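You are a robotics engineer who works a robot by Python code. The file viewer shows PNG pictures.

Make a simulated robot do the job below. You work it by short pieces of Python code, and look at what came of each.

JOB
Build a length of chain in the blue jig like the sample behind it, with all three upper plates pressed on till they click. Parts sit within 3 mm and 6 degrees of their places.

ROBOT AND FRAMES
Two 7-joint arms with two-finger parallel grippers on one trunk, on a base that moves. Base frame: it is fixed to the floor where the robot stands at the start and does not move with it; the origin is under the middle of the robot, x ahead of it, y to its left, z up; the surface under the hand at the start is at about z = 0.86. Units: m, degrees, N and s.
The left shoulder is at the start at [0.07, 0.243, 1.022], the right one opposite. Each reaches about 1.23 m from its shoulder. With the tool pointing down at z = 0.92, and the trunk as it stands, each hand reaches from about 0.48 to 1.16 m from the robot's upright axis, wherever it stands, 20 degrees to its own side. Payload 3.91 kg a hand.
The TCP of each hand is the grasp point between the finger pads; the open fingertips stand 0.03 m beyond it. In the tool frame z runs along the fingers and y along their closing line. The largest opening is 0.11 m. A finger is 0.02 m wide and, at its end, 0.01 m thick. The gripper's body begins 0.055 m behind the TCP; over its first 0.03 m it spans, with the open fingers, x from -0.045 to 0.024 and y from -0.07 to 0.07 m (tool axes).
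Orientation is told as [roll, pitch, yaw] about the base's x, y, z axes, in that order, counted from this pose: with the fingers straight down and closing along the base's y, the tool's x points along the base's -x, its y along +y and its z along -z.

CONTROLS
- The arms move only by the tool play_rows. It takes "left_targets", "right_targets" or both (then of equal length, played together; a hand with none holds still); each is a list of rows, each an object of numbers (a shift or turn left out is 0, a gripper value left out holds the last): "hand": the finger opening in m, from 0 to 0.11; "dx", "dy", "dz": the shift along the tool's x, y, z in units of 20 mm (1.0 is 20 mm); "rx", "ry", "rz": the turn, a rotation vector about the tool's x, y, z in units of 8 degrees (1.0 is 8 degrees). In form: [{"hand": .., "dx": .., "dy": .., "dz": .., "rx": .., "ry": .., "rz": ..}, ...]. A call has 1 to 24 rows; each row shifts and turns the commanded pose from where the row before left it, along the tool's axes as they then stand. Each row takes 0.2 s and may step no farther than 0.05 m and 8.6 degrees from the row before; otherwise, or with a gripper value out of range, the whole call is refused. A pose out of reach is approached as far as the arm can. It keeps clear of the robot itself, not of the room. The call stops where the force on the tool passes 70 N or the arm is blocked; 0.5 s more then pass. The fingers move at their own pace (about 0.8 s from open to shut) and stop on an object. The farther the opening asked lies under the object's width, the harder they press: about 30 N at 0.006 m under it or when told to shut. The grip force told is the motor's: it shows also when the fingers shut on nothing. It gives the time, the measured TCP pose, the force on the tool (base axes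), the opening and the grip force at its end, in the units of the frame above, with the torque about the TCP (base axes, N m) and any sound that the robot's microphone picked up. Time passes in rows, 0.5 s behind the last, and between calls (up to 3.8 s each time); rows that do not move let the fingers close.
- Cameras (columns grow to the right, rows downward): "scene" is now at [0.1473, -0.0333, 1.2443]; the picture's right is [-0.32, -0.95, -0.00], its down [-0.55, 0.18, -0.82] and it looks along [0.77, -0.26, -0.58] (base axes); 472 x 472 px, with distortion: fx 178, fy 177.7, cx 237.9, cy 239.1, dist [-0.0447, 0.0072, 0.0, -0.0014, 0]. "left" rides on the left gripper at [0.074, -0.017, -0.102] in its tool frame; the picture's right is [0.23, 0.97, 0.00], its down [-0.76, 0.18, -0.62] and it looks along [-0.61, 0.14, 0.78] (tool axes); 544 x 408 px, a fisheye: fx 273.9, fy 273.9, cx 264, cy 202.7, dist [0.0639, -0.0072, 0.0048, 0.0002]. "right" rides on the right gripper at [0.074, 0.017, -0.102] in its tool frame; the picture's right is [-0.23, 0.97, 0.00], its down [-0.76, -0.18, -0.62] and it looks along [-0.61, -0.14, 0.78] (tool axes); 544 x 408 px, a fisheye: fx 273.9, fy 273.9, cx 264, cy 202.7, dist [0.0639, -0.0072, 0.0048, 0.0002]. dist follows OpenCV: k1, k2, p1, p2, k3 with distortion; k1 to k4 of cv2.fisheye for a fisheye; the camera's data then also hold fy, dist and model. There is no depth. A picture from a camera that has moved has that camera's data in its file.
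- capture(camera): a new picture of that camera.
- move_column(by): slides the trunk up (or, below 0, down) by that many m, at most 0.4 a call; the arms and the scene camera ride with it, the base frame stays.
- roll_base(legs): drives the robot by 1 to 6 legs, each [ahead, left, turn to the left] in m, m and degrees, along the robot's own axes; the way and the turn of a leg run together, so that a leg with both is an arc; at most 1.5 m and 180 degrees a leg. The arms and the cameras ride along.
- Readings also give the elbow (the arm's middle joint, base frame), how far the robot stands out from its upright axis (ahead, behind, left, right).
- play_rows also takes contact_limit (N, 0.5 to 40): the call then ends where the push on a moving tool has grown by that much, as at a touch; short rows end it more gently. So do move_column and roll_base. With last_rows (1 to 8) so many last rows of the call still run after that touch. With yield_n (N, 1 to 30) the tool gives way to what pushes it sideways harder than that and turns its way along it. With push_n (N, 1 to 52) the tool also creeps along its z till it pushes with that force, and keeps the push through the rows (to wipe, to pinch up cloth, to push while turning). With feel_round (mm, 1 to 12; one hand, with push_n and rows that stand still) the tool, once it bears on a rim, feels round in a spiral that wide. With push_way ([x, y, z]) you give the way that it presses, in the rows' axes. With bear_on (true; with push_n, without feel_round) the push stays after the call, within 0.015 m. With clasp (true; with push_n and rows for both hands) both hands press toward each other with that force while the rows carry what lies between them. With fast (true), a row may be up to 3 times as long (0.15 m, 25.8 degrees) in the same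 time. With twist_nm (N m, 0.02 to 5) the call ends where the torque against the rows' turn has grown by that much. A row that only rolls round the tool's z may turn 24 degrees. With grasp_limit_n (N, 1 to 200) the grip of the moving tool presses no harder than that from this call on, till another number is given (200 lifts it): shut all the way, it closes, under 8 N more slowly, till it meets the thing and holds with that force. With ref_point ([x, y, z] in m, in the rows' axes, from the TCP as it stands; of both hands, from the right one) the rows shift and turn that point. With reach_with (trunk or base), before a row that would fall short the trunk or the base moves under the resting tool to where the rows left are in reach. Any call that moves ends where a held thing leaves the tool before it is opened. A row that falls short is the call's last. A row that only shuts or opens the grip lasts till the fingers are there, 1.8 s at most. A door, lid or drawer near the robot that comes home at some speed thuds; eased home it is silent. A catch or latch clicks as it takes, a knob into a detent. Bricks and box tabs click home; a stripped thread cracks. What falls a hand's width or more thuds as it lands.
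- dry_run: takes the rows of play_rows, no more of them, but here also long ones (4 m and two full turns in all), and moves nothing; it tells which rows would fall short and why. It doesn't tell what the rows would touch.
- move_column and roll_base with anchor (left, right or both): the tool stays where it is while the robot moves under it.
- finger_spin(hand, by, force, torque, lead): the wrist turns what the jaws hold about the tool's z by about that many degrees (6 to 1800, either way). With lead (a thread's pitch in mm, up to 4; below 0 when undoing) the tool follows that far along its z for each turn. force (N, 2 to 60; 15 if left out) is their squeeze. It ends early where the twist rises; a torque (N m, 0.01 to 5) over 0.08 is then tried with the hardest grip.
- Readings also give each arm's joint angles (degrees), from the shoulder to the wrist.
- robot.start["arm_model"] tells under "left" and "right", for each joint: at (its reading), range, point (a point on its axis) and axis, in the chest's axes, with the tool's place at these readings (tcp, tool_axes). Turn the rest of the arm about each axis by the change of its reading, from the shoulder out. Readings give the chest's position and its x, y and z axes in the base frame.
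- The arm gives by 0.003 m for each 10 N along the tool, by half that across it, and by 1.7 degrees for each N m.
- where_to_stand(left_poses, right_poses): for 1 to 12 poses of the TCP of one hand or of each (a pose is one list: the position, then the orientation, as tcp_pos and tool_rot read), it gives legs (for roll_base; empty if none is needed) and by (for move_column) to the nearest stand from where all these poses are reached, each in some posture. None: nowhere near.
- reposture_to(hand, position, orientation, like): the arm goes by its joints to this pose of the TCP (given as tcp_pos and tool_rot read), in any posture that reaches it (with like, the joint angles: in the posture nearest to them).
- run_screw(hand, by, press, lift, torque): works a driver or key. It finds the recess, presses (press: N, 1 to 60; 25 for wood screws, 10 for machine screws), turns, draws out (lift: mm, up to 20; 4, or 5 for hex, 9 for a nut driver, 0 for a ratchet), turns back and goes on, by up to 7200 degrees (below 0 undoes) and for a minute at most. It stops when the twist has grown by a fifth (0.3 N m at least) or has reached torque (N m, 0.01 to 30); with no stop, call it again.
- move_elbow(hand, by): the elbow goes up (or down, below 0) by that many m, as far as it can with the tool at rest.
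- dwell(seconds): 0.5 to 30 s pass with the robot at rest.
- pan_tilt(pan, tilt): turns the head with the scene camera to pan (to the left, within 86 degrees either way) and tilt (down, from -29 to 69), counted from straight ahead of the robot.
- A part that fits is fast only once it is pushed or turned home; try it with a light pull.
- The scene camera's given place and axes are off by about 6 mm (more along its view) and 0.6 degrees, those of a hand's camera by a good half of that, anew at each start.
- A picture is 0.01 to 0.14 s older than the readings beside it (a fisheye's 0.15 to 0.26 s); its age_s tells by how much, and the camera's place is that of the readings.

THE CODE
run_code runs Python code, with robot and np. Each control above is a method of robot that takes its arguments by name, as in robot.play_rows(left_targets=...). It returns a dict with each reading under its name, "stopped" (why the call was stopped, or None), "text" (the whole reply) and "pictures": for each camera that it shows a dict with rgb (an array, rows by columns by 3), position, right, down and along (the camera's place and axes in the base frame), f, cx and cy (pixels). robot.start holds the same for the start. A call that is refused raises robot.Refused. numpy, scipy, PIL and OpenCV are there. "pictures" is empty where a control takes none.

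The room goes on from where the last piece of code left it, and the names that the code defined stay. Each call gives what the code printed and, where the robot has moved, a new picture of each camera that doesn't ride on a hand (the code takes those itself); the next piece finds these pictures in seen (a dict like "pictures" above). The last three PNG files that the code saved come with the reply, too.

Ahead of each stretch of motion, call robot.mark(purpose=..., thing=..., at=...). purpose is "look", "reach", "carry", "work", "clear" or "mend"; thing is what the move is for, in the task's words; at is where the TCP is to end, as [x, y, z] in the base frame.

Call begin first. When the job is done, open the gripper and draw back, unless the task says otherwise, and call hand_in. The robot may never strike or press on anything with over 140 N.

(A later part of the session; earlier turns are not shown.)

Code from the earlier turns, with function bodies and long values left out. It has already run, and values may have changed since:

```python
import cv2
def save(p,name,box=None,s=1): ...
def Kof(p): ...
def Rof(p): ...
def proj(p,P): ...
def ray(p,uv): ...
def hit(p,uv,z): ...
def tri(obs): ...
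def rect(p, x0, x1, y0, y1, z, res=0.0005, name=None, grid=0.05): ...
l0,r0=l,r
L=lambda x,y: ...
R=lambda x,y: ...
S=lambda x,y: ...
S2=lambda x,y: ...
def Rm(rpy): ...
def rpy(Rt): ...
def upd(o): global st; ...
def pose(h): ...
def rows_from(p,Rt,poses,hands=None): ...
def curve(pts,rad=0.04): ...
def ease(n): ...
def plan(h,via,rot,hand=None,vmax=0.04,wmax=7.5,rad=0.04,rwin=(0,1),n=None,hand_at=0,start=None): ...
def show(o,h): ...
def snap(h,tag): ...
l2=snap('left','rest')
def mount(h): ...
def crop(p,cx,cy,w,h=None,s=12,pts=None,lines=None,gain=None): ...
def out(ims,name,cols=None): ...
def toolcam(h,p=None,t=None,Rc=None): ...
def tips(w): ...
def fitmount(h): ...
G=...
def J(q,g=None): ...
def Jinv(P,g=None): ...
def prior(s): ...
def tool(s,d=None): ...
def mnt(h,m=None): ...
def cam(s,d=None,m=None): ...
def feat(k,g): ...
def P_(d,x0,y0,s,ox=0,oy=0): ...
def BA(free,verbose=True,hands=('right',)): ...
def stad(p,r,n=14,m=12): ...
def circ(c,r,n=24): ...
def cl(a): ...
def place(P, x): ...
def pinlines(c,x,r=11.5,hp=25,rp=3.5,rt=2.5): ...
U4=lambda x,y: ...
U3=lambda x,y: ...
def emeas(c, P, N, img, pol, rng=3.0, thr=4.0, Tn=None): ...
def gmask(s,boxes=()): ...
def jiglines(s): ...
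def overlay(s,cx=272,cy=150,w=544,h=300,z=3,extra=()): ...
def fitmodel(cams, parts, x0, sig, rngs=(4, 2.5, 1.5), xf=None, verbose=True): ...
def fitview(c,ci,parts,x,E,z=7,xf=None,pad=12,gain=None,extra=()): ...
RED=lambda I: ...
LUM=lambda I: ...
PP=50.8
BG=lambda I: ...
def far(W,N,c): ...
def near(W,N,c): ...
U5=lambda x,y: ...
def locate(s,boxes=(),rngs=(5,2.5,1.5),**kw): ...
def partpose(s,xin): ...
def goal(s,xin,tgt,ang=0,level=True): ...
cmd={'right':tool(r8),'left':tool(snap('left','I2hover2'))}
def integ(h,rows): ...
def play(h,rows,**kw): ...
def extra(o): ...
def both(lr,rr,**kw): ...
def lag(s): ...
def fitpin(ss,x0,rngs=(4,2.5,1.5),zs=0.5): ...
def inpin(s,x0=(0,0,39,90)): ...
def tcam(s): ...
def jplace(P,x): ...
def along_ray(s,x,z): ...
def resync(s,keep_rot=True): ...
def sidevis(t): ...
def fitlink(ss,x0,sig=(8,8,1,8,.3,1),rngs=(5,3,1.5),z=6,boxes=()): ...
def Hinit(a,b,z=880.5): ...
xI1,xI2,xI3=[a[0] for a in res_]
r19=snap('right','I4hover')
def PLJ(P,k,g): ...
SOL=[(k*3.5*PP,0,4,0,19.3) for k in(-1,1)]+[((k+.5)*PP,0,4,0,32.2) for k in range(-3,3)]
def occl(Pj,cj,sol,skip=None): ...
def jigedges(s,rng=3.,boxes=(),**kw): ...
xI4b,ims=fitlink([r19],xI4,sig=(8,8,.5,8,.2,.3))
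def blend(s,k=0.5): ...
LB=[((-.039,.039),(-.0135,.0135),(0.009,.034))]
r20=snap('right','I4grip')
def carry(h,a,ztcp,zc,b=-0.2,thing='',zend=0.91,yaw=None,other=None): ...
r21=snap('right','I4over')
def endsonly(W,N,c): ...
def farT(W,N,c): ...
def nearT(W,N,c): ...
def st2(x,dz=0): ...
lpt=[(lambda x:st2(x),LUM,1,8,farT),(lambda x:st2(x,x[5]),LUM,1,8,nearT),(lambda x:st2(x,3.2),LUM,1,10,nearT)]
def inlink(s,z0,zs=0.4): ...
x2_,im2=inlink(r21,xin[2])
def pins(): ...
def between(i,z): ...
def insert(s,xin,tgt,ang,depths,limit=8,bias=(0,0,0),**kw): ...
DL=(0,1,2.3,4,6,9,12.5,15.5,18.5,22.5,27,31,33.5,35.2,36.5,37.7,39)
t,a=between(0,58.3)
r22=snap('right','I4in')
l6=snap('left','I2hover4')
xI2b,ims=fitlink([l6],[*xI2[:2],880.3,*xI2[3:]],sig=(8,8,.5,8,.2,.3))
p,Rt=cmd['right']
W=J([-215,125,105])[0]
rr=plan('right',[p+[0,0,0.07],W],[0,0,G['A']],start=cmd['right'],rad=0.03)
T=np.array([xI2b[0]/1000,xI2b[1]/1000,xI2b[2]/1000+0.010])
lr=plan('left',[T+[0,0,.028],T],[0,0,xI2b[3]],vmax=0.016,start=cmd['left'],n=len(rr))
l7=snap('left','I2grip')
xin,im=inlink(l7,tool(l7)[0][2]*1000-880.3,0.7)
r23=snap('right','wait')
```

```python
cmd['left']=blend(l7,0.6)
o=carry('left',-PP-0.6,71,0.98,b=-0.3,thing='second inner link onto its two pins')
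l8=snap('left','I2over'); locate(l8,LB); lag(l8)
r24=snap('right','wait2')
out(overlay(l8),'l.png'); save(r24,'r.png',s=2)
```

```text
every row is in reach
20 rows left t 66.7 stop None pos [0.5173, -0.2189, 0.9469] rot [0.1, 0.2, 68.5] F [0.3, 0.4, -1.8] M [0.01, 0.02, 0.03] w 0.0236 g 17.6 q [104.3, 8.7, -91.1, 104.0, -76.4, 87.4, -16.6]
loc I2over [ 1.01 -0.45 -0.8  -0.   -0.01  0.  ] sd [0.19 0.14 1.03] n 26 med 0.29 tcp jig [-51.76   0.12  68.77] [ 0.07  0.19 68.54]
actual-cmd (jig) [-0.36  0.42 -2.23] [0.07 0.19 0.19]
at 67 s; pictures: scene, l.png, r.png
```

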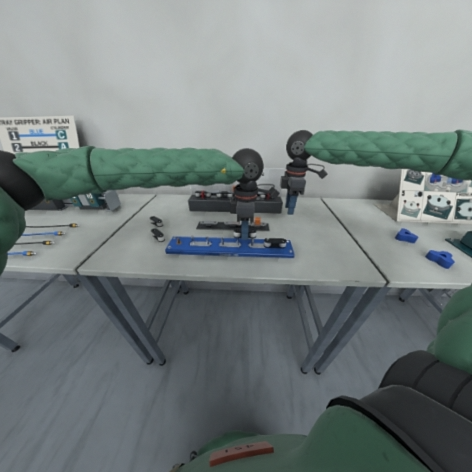

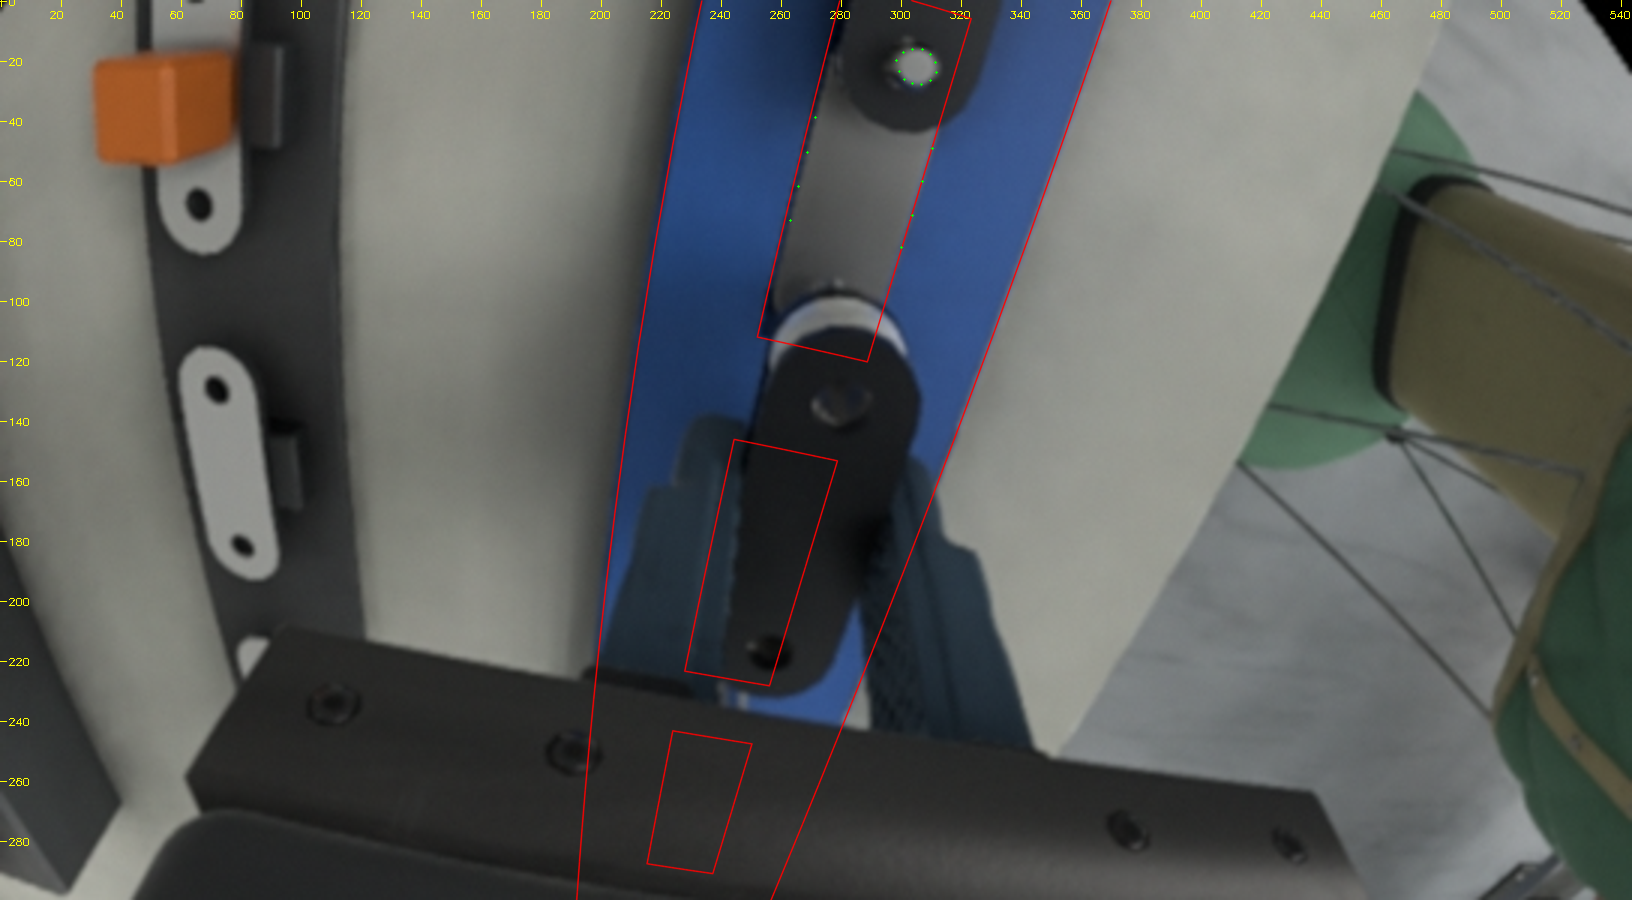

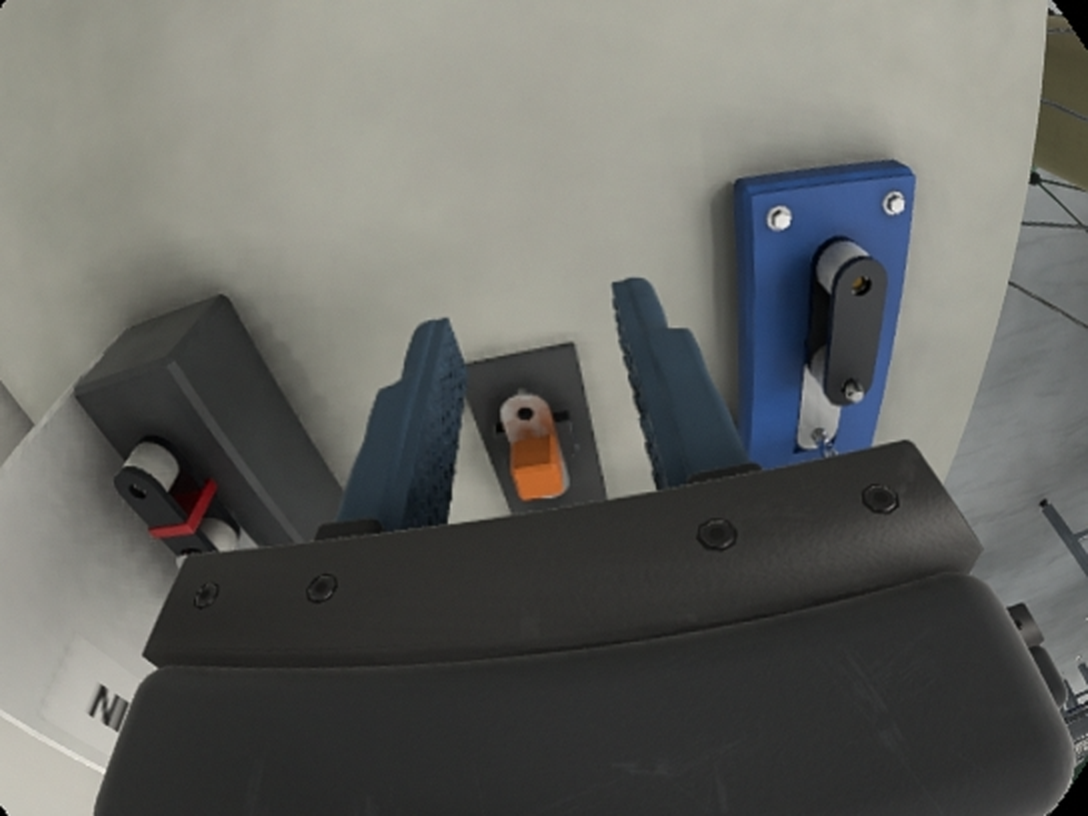

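```python
def notmid(W,N,c): return np.ones(len(W),bool)
def upparts(lug):
    def f(x):
        P,N=stad(PP,x[4],14,8); m=np.abs(P[:,0])>(22 if lug else -1); return P[m],N[m]
    return [(f,lambda I:I[...,1],-1,10,None)]+[(lambda x,k=k:circ([k*PP/2,0,0],x[5],14),lambda I:I[...,1],1,10,None) for k in(-1,1)]
def fitup(ss,x0,lug,sig=(8,8,3,5,.3,.5),rngs=(5,2.5,1.5),z=5):
    cs=[cam(s) for s in ss]
    for c,s in zip(cs,ss): c['mask']=gmask(s,s.get('boxes',()))
    pa=upparts(lug); x,E=fitmodel(cs,pa,x0,sig,rngs=rngs,xf=jplace)
    return x,[fitview(c,i,pa,x,E,z,xf=jplace) for i,c in enumerate(cs)]
print(Jinv(hit(cam(r19),[(96,32),(135,105),(170,168)],0.8755)),Jinv([[0.7207,-0.1088,.876],[0.7026,-0.1555,.876]]))
h2=Jinv(hit(cam(r19),[(96,32),(135,105)],0.8755)).mean(0)
UP={}
UP[0],im0=fitup([r19,r20],[*h2,0,12,4],True)
UP[1],im1=fitup([r0,r19,r20,l2],[UP[0][0]+100,*UP[0][1:]],False)
UP[2],im2=fitup([r0,l0,l2],[2*UP[1][0]-UP[0][0],*UP[1][1:]],False)
out(im0+im1+im2,'a.png',3)
```

```text
[[-125.0992  149.3371   -1.317 ]
 [ -74.7615  148.8534   -1.317 ]
 [ -25.9033  149.4858   -1.317 ]] [[126.51   148.1381  -0.817 ]
 [ 76.4267 148.5429  -0.817 ]]
fit [-99.92 149.87  -1.88  -0.11  11.92   4.16] sd [0.03 0.12 0.17 0.08 0.05 0.03] n 118 med 0.13
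fit [  0.3  150.05  -2.24   0.24  12.16   3.89] sd [0.08 0.1  0.14 0.17 0.05 0.06] n 187 med 0.25
fit [100.3  149.96  -2.61  -0.04  12.28   3.21] sd [0.08 0.08 0.17 0.15 0.06 0.07] n 213 med 0.13
at 67 s; pictures: none, as the robot has not moved
```

```python
UP[1],im1=fitup([r19,r20],UP[1],False,sig=(8,8,3,.2,.3,.5))
RACK={0:[-99.92,149.9,-1.95,-0.05],1:[0.15,149.95,-1.95,0.05],2:[100.15,149.9,-1.95,0.]}
ON={0,1,2}
_je=jigedges
def jigedges(s,rng=3.,boxes=(),**kw):
    _je(s,rng,boxes); s.setdefault('on',set(ON))
    c=cam(s); I=s['rgb'].astype(float); M=s['mask']; cj=Jinv(c['position'])
    lugm=cv2.dilate(((I[...,0]-I[...,2]>45)).astype(np.uint8),np.ones((7,7),np.uint8))
    for k in s['on']:
        x=np.r_[RACK[k],12,4.1]
        for fn,ch,pol,thr,_ in upparts(k==0):
            P,N=fn(x); W=jplace(P,x); Nw=(jplace(P+N,x)-W)*1000
            m,uv,n=emeas(c,W,Nw,ch(I),pol,rng,14)
            ii=np.clip(np.round(uv).astype(int),0,[543,407]); m&=(M[ii[:,1],ii[:,0]]==0)&(lugm[ii[:,1],ii[:,0]]==0)&(np.hypot(uv[:,0]-264,uv[:,1]-203)<322)
            if m.sum()>=2: s['edges'].append((lambda g,Q=Jinv(W)[m]:Q,uv[m],n[m],0.7))
locate(l8,LB); BA(['a-1','b-1','t-1'],hands=('left',)); 
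xin,im=inlink(l7,10.1,0.7); inlink(l8,10.1,.3)
goal(l8,xin,*between(2,58)); out(overlay(l8),'l.png')
```

```text
fit [ -0.37 149.43  -1.11   0.02  12.01   4.01] sd [0.21 0.29 0.38 0.21 0.06 0.06] n 78 med 0.13
loc I2over [ 1.22 -0.58  0.92  0.02 -0.02 -0.02] sd [0.15 0.13 0.26] n 125 med 0.53 tcp jig [-51.8    0.37  70.49] [ 0.06  0.17 68.52]
left rest [-0.13  0.3   0.2   0.01  0.   -0.  ] rms 0.44
left I2over [ 0.99 -0.6   0.51  0.   -0.02  0.01] rms 0.54
{'a-1': (-101.8, 0.39), 'b-1': (-0.58, 0.46), 't-1': (-0.3, 0.44)}
{'left': array([ 0.59, -1.77, -2.91,  0.08, -0.14, -0.06])} [0.43 0.52 0.42 0.16 0.15 0.12]
fit [-0.43  0.28  9.93  0.12 11.95 23.07] sd [0.21 0.09 0.33 0.16 0.09 0.29] n 53 med 0.13
fit [-0.56  0.22  9.93  0.09 12.   23.18] sd [0.16 0.09 0.24 0.17 0.07 0.31] n 47 med 0.12
part in jig [-51.5   -0.13  60.15] ang 0.08 err [-0.38  0.3   2.15] 0.11
at 67 s; pictures: l.png
```

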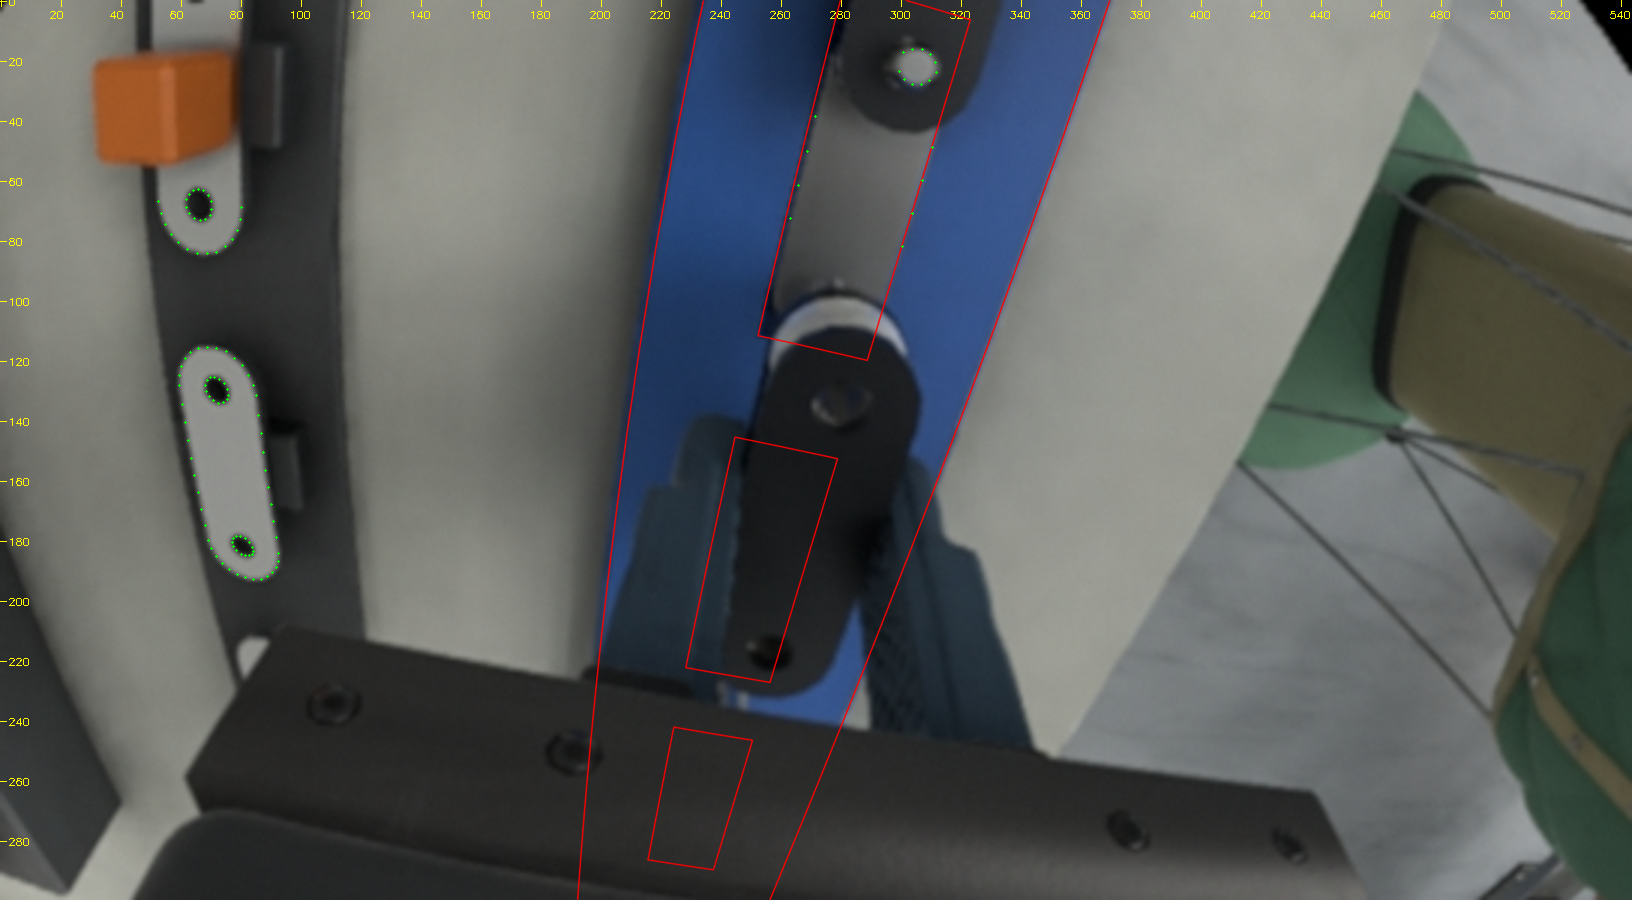

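```python
t,a=between(2,58.3)
DL2=(0,1.3,2.8,4.5,7,10.5,15,19.5,24,28,31,33.5,35.2,36.5,37.7,39)
o=insert(l8,xin,t,a,DL2)
l9=snap('left','I2in'); locate(l9,LB); goal(l9,xin,*between(2,22.8)); lag(l9)
out(overlay(l9),'l.png')
```

```text
part in jig [-51.5   -0.13  60.15] ang 0.08 err [-0.38  0.3   1.85] 0.11
16 rows left t 70.5 stop stopped in row 16 (left hand): the force on the tool changed by as much as was asked; the commanded pose now lies on the row's line, as far along as the tool got pos [0.5164, -0.2172, 0.9105] rot [0.1, 0.1, 68.5] F [0.5, -0.1, 0.0] M [0.03, -0.03, -0.05] w 0.0236 g 18.1 q [102.3, 8.6, -92.9, 104.9, -79.0, 85.7, -15.9]
  >> stopped in row 16 (left hand): the force on the tool changed by as much as was asked; the commanded pose now lies on the row's line, as far along as the tool got
loc I2in [ 1.29 -0.79 -0.03  0.02 -0.04  0.24] sd [0.11 0.09 0.25] n 124 med 0.5 tcp jig [-50.92  -0.29  33.25] [ 0.02  0.05 68.72]
part in jig [-50.5   -0.57  23.33] ang 0.25 err [ 0.63 -0.14  0.53] 0.29
actual-cmd (jig) [0.1  0.31 3.1 ] [0.02 0.05 0.48]
at 70 s; pictures: scene, l.png
```

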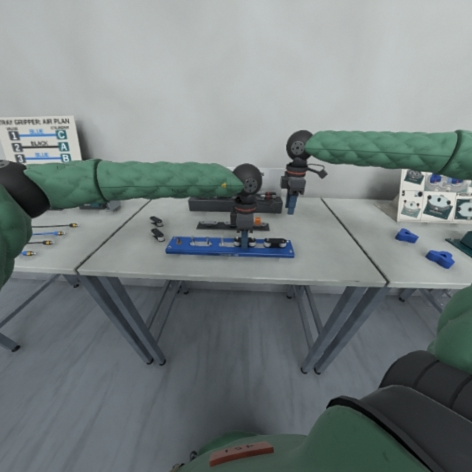

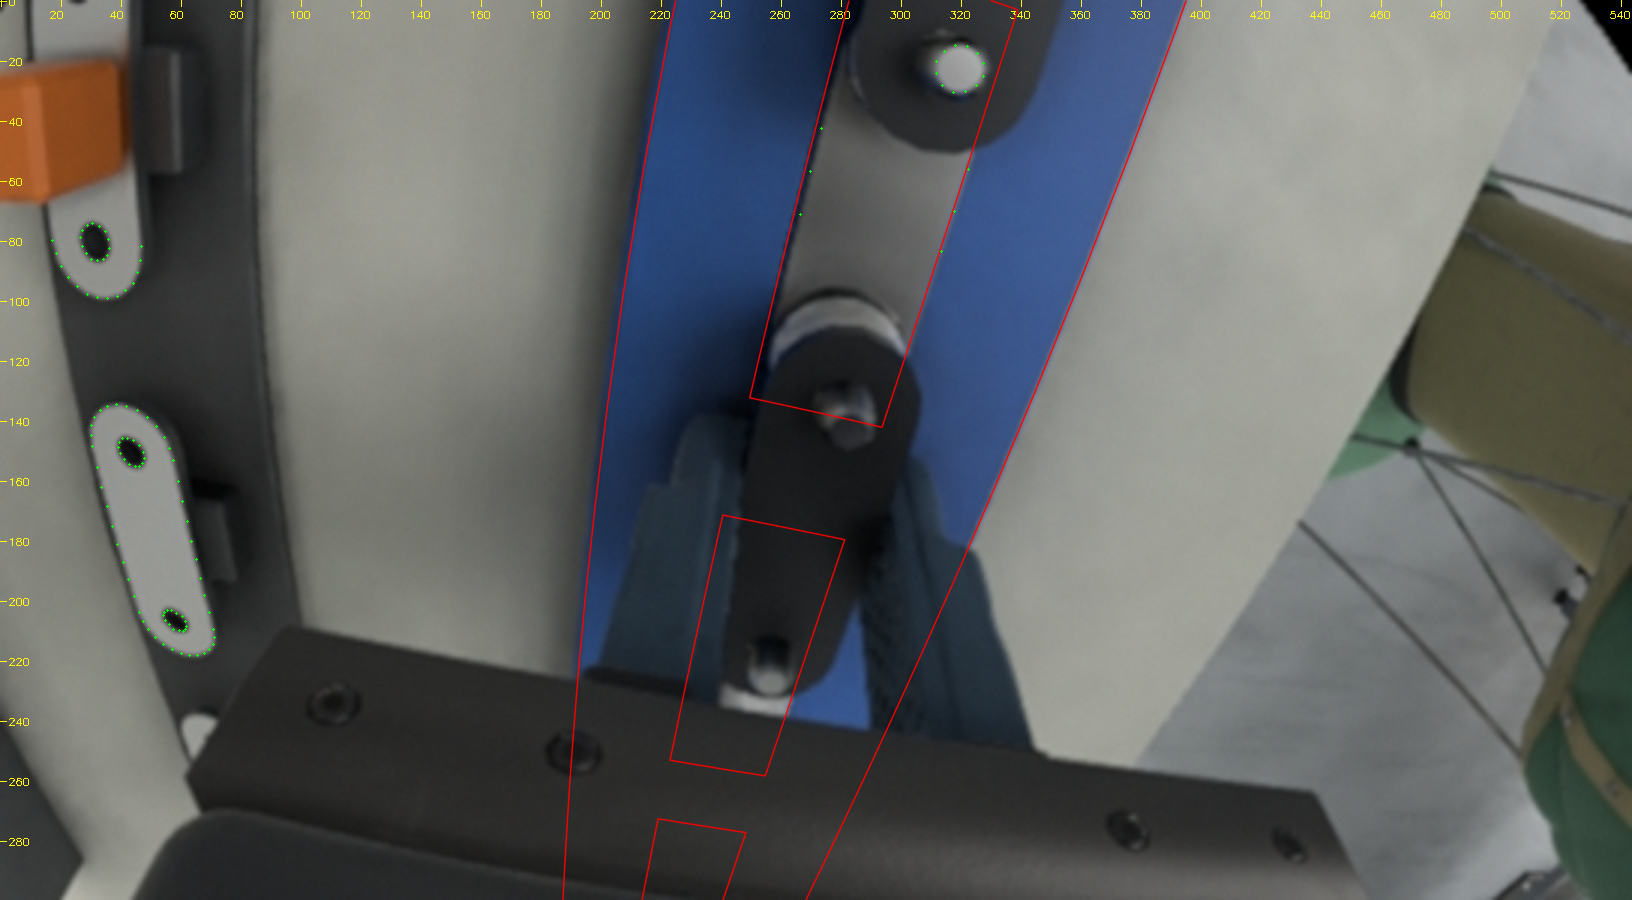

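```python
SOL.append((-PP,PP/2,12,0,23))
def release_go(s,x,yaw,zh,what,nxt,zg,zc=0.975,w=0.044,other=None,rwin=(0.13,0.95)):
    h=s['hand']; resync(s); p,Rt=cmd[h]; T=np.array([x[0]/1000,x[1]/1000,zh])
    rows=plan(h,[[p[0],p[1],zc],[T[0],T[1],zc],T],[0,0,yaw],start=cmd[h],rwin=rwin,vmax=0.044,rad=0.03)+[{'dx':0.}]
    d=robot.dry_run(**{h+'_targets':rows+[{'dz':1.},{'dz':1.3}]})['text']; print(d); assert 'every row' in d
    robot.mark(purpose='clear',thing=what,at=[float(p[0]),float(p[1]),zc])
    play(h,[{'hand':w}])
    robot.mark(purpose='reach',thing=nxt,at=[float(T[0]),float(T[1]),zg])
    if other is not None: return both(rows,other) if h=='left' else both(other,rows)
    return play(h,rows)
o=release_go(l9,[690,68],28.4,0.935,'second inner link','third inner link',0.89)
l10=snap('left','I1hover'); lag(l10); out(overlay(l10),'l.png')
xI1b,ims=fitlink([l10],[690,68,880.3,28.4,12,23],sig=(8,8,.5,8,.2,.3)); out(ims,'a.png')
```

```text
every row is in reach
1 rows left t 71.0 stop None pos [0.5161, -0.2181, 0.9107] rot [0.1, 0.1, 68.5] F [0.4, -0.6, -0.4] M [0.0, 0.0, -0.01] w 0.0436 g 0.1 q [102.2, 8.5, -92.9, 104.8, -79.0, 85.8, -15.9]
13 rows left t 74.0 stop None pos [0.6891, 0.0697, 0.9346] rot [0.1, -0.1, 28.3] F [-0.5, -0.2, -0.6] M [0.04, 0.05, 0.0] w 0.0436 g 0.0 q [98.8, 34.2, -89.9, 101.3, -82.4, 93.3, -84.3]
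actual-cmd (jig) [ 0.58 -1.64 -0.87] [ 0.11 -0.02 -0.05]
fit [689.98  68.5  879.96  28.22  11.89  22.9 ] sd [0.18 0.15 0.43 0.16 0.07 0.3 ] n 50 med 0.12
at 74 s; pictures: scene, l.png, a.png
```

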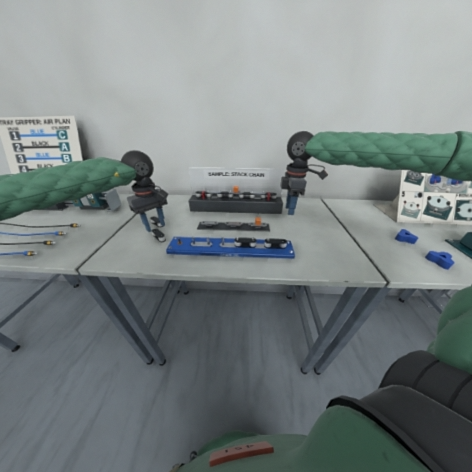

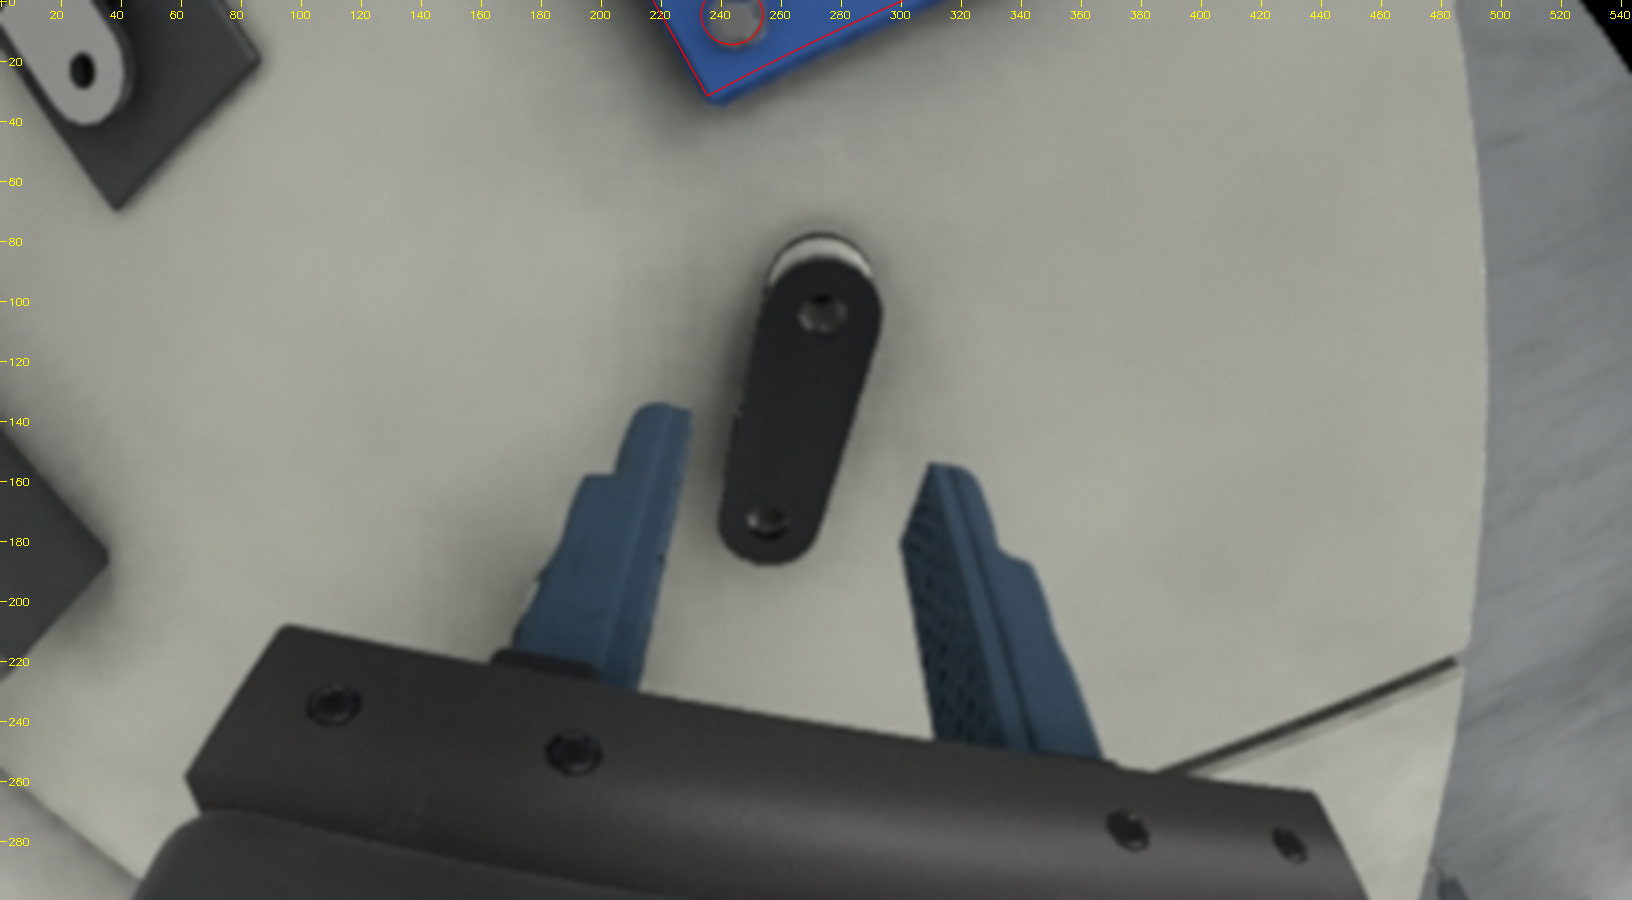

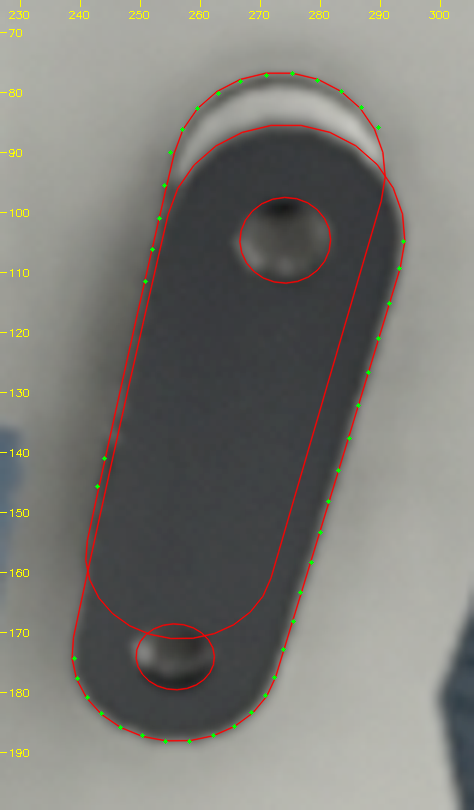

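```python
def grablink(s,x):
    h=s['hand']; resync(s); T=np.array([x[0],x[1],x[2]+10])/1000
    o=play(h,plan(h,[T+[0,0,.025],T],[0,0,x[3]],vmax=0.016,start=cmd[h])+[{'hand':0.0}])
    g=snap(h,'grip'); lag(g); assert 0.022<o[h+'_grip_width']<0.025
    xin,im=inlink(g,10,0.8); out(im,'a.png'); assert abs(xin[0])<4
    return g,xin
l11,xin=grablink(l10,xI1b)
t,a=between(4,58)
o=carry('left',t[0]+xin[0],61+xin[2],0.98,b=t[1],thing='third inner link onto its two pins')
l12=snap('left','I1over'); locate(l12,LB); lag(l12); inlink(l12,xin[2],.3); goal(l12,xin,t,a)
out(overlay(l12),'l.png')
```

```text
6 rows left t 76.5 stop None pos [0.6904, 0.0701, 0.892] rot [0.2, -0.1, 28.4] F [-0.7, -0.6, 0.7] M [0.0, -0.03, 0.0] w 0.0236 g 18.7 q [96.2, 34.4, -91.0, 101.8, -85.0, 91.3, -84.1]
actual-cmd (jig) [ 0.49 -0.2   1.77] [ 0.19 -0.09  0.22]
fit [ 0.1   0.09 11.28  0.09 11.84 23.06] sd [0.31 0.11 0.49 0.17 0.14 0.3 ] n 51 med 0.12
every row is in reach
15 rows left t 79.6 stop None pos [0.5557, -0.1238, 0.9494] rot [-0.1, -0.2, 68.3] F [-0.2, -0.6, -0.7] M [-0.03, -0.02, -0.01] w 0.0236 g 18.9 q [103.7, 18.4, -91.1, 107.8, -77.3, 89.1, -22.6]
loc I1over [ 0.29 -2.02  0.72  0.03 -0.    0.22] sd [0.15 0.15 0.24] n 137 med 0.53 tcp jig [49.01  0.64 72.97] [-0.12 -0.23 68.49]
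actual-cmd (jig) [-1.47  0.89  0.69] [-0.12 -0.23  0.14]
fit [-0.02  0.22 11.39  0.1  11.91 23.05] sd [0.16 0.09 0.25 0.17 0.08 0.31] n 48 med 0.13
part in jig [48.96  0.58 61.69] ang 0.05 err [-1.42  0.82  3.69] -0.19
at 80 s; pictures: scene, a.png, l.png
```

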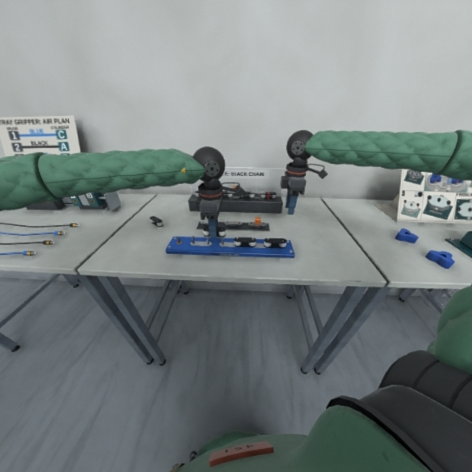

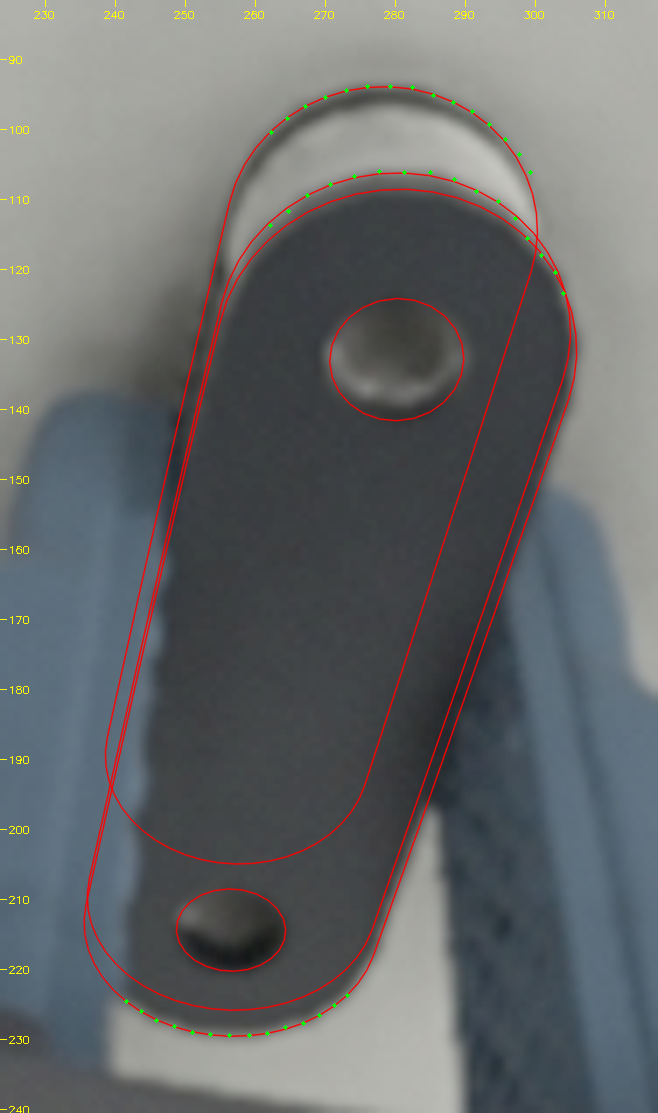

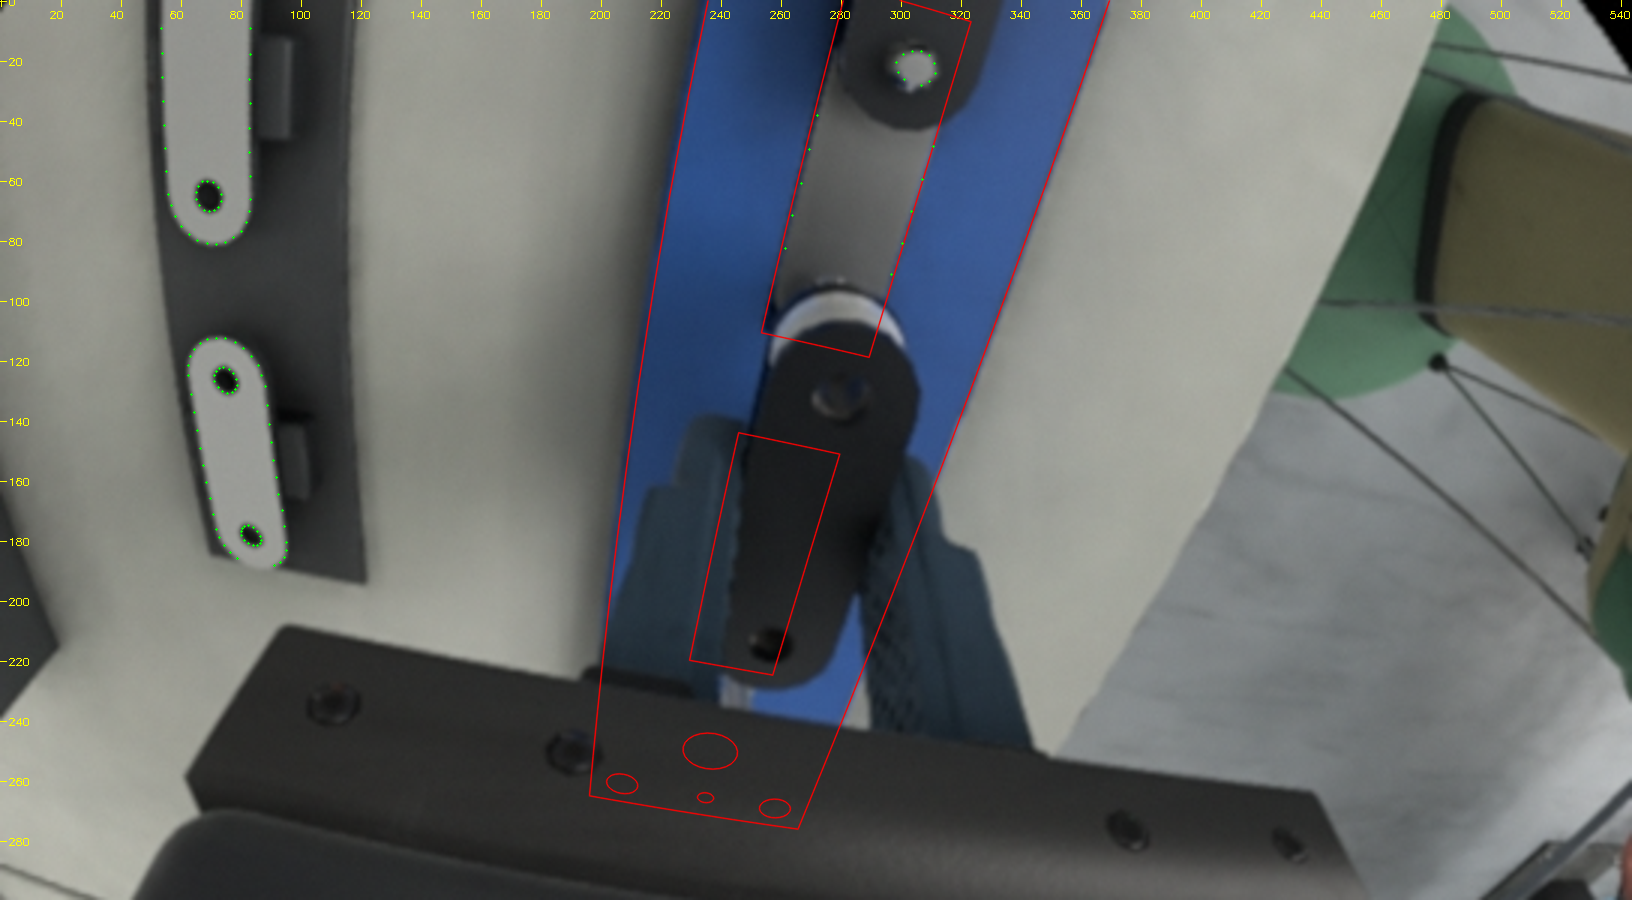

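```python
BA(['a0','b0'],hands=('left',))
xin,_=inlink(l11,11.3,.5)
t,a=between(4,58.5)
P,_=partpose(l12,xin); assert np.hypot(*(P-t)[:2])<2.6
o=insert(l12,xin,t,a*0.6,DL2,bias=(-0.3,0,0))
l13=snap('left','I1in'); locate(l13,LB); goal(l13,xin,*between(4,22.8)); lag(l13)
out(overlay(l13),'l.png')
```

```text
left rest [-0.22  0.44  0.15  0.01  0.01 -0.01] rms 0.45
left I2over [ 0.93 -0.53  0.4  -0.01 -0.01 -0.08] rms 0.55
left I2in [ 1.27 -0.65 -0.15  0.01 -0.03  0.11] rms 0.52
left I1over [ 0.65 -1.59  0.25 -0.01  0.01  0.03] rms 0.58
{'a0': (0.07, 0.32), 'b0': (-0.05, 0.39)}
{'left': array([ 0.74, -2.03, -3.  ,  0.07, -0.18, -0.19])} [0.28 0.34 0.34 0.11 0.08 0.06]
fit [ 0.06  0.06 11.39  0.   11.91 23.08] sd [0.2  0.09 0.32 0.17 0.09 0.3 ] n 51 med 0.12
part in jig [49.52  0.78 61.1 ] ang -0.06 err [-0.82  0.92  2.6 ] -0.36
16 rows left t 83.6 stop stopped in row 16 (left hand): the force on the tool changed by as much as was asked; the commanded pose now lies on the row's line, as far along as the tool got pos [0.5548, -0.1238, 0.9117] rot [0.0, -0.2, 68.7] F [-0.4, -0.1, -1.4] M [0.01, 0.02, 0.02] w 0.0236 g 18.9 q [101.5, 18.5, -92.7, 108.6, -80.0, 87.4, -21.6]
  >> stopped in row 16 (left hand): the force on the tool changed by as much as was asked; the commanded pose now lies on the row's line, as far along as the tool got
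loc I1in [ 1.59 -1.05 -0.21 -0.04  0.09 -0.04] sd [0.12 0.09 0.3 ] n 132 med 0.37 tcp jig [51.24  0.8  34.81] [ 0.07 -0.14 68.74]
part in jig [51.21  0.73 23.42] ang 0.38 err [0.57 0.86 0.62] -0.12
actual-cmd (jig) [-0.06  1.96  4.13] [ 0.07 -0.14  0.03]
at 84 s; pictures: scene, l.png
```

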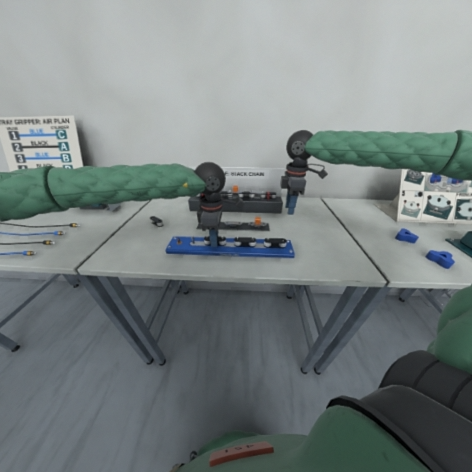

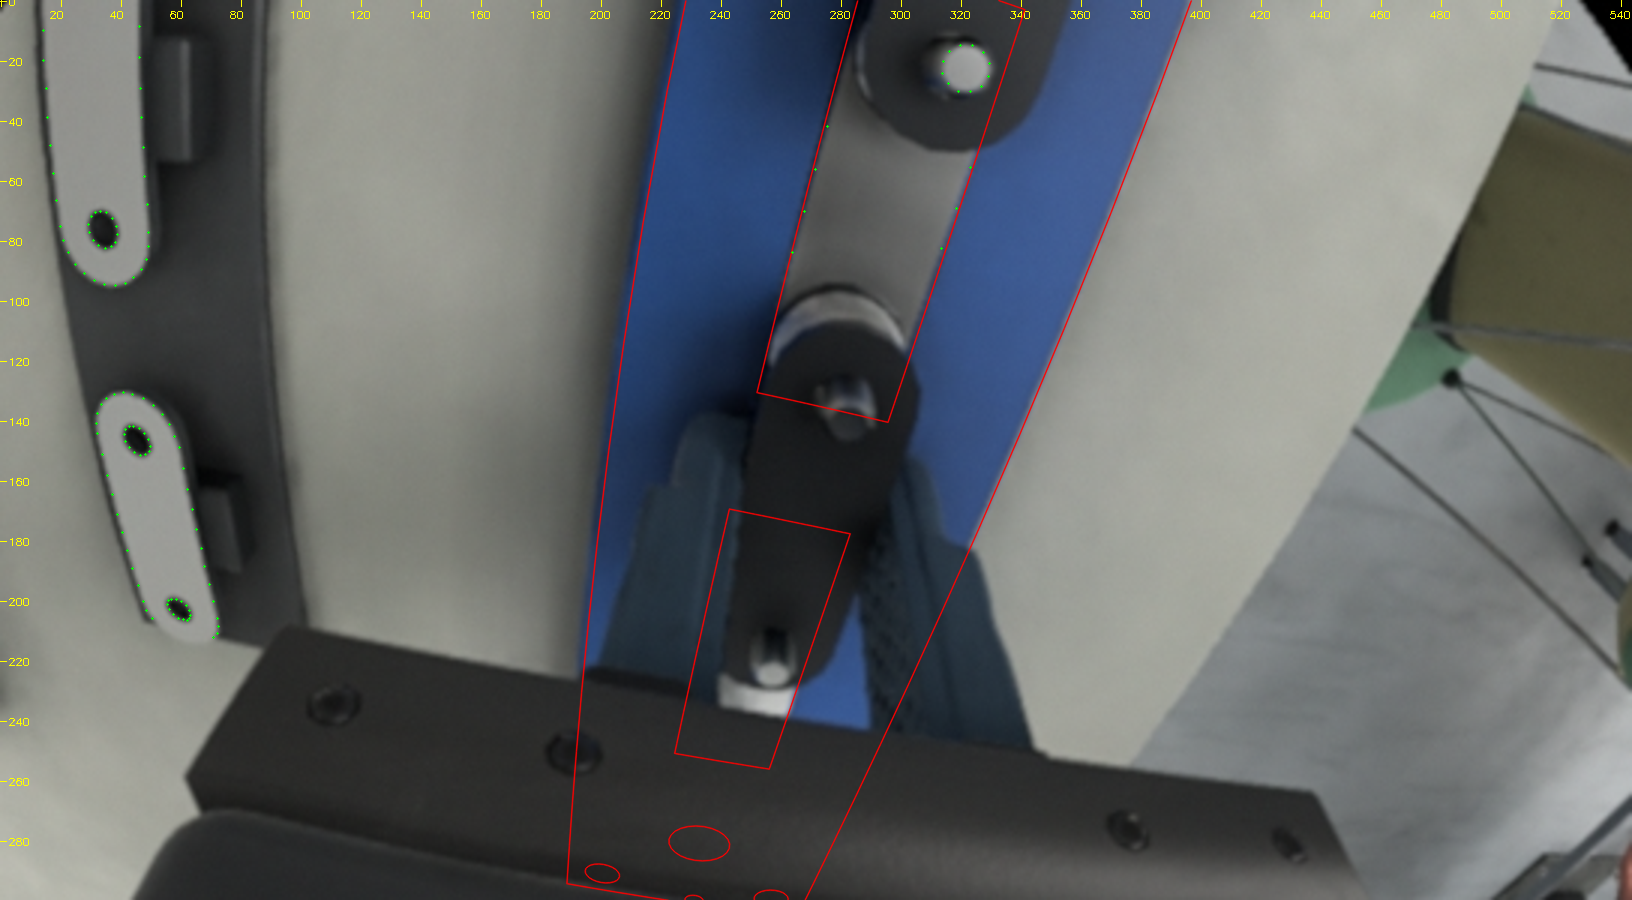

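```python
SOL.append((PP,PP/2,12,0,23))
o=release_go(l13,[800.3,77.2],34.3,0.935,'third inner link','fourth inner link',0.89)
l14=snap('left','I3hover'); lag(l14); out(overlay(l14),'l.png')
xI3b,ims=fitlink([l14],[800.3,77.2,880.3,34.3,12,23],sig=(8,8,.5,8,.2,.3)); out(ims,'a.png')
```

```text
every row is in reach
1 rows left t 84.1 stop None pos [0.5549, -0.1243, 0.9112] rot [0.1, -0.2, 68.8] F [-0.1, -0.5, -0.1] M [-0.01, -0.03, 0.02] w 0.0438 g 0.1 q [101.4, 18.4, -92.8, 108.5, -80.0, 87.4, -21.6]
13 rows left t 87.0 stop None pos [0.7998, 0.0783, 0.9366] rot [0.1, -0.2, 34.1] F [-0.1, 0.4, 0.2] M [0.01, 0.02, 0.04] w 0.0438 g 0.0 q [98.3, 28.7, -90.5, 84.1, -83.5, 94.0, -90.3]
actual-cmd (jig) [ 0.66 -0.39  0.85] [ 0.14 -0.12 -0.18]
fit [802.22  78.75 880.65  34.84  12.08  23.04] sd [0.18 0.17 0.45 0.17 0.08 0.3 ] n 45 med 0.12
at 87 s; pictures: scene, l.png, a.png
```

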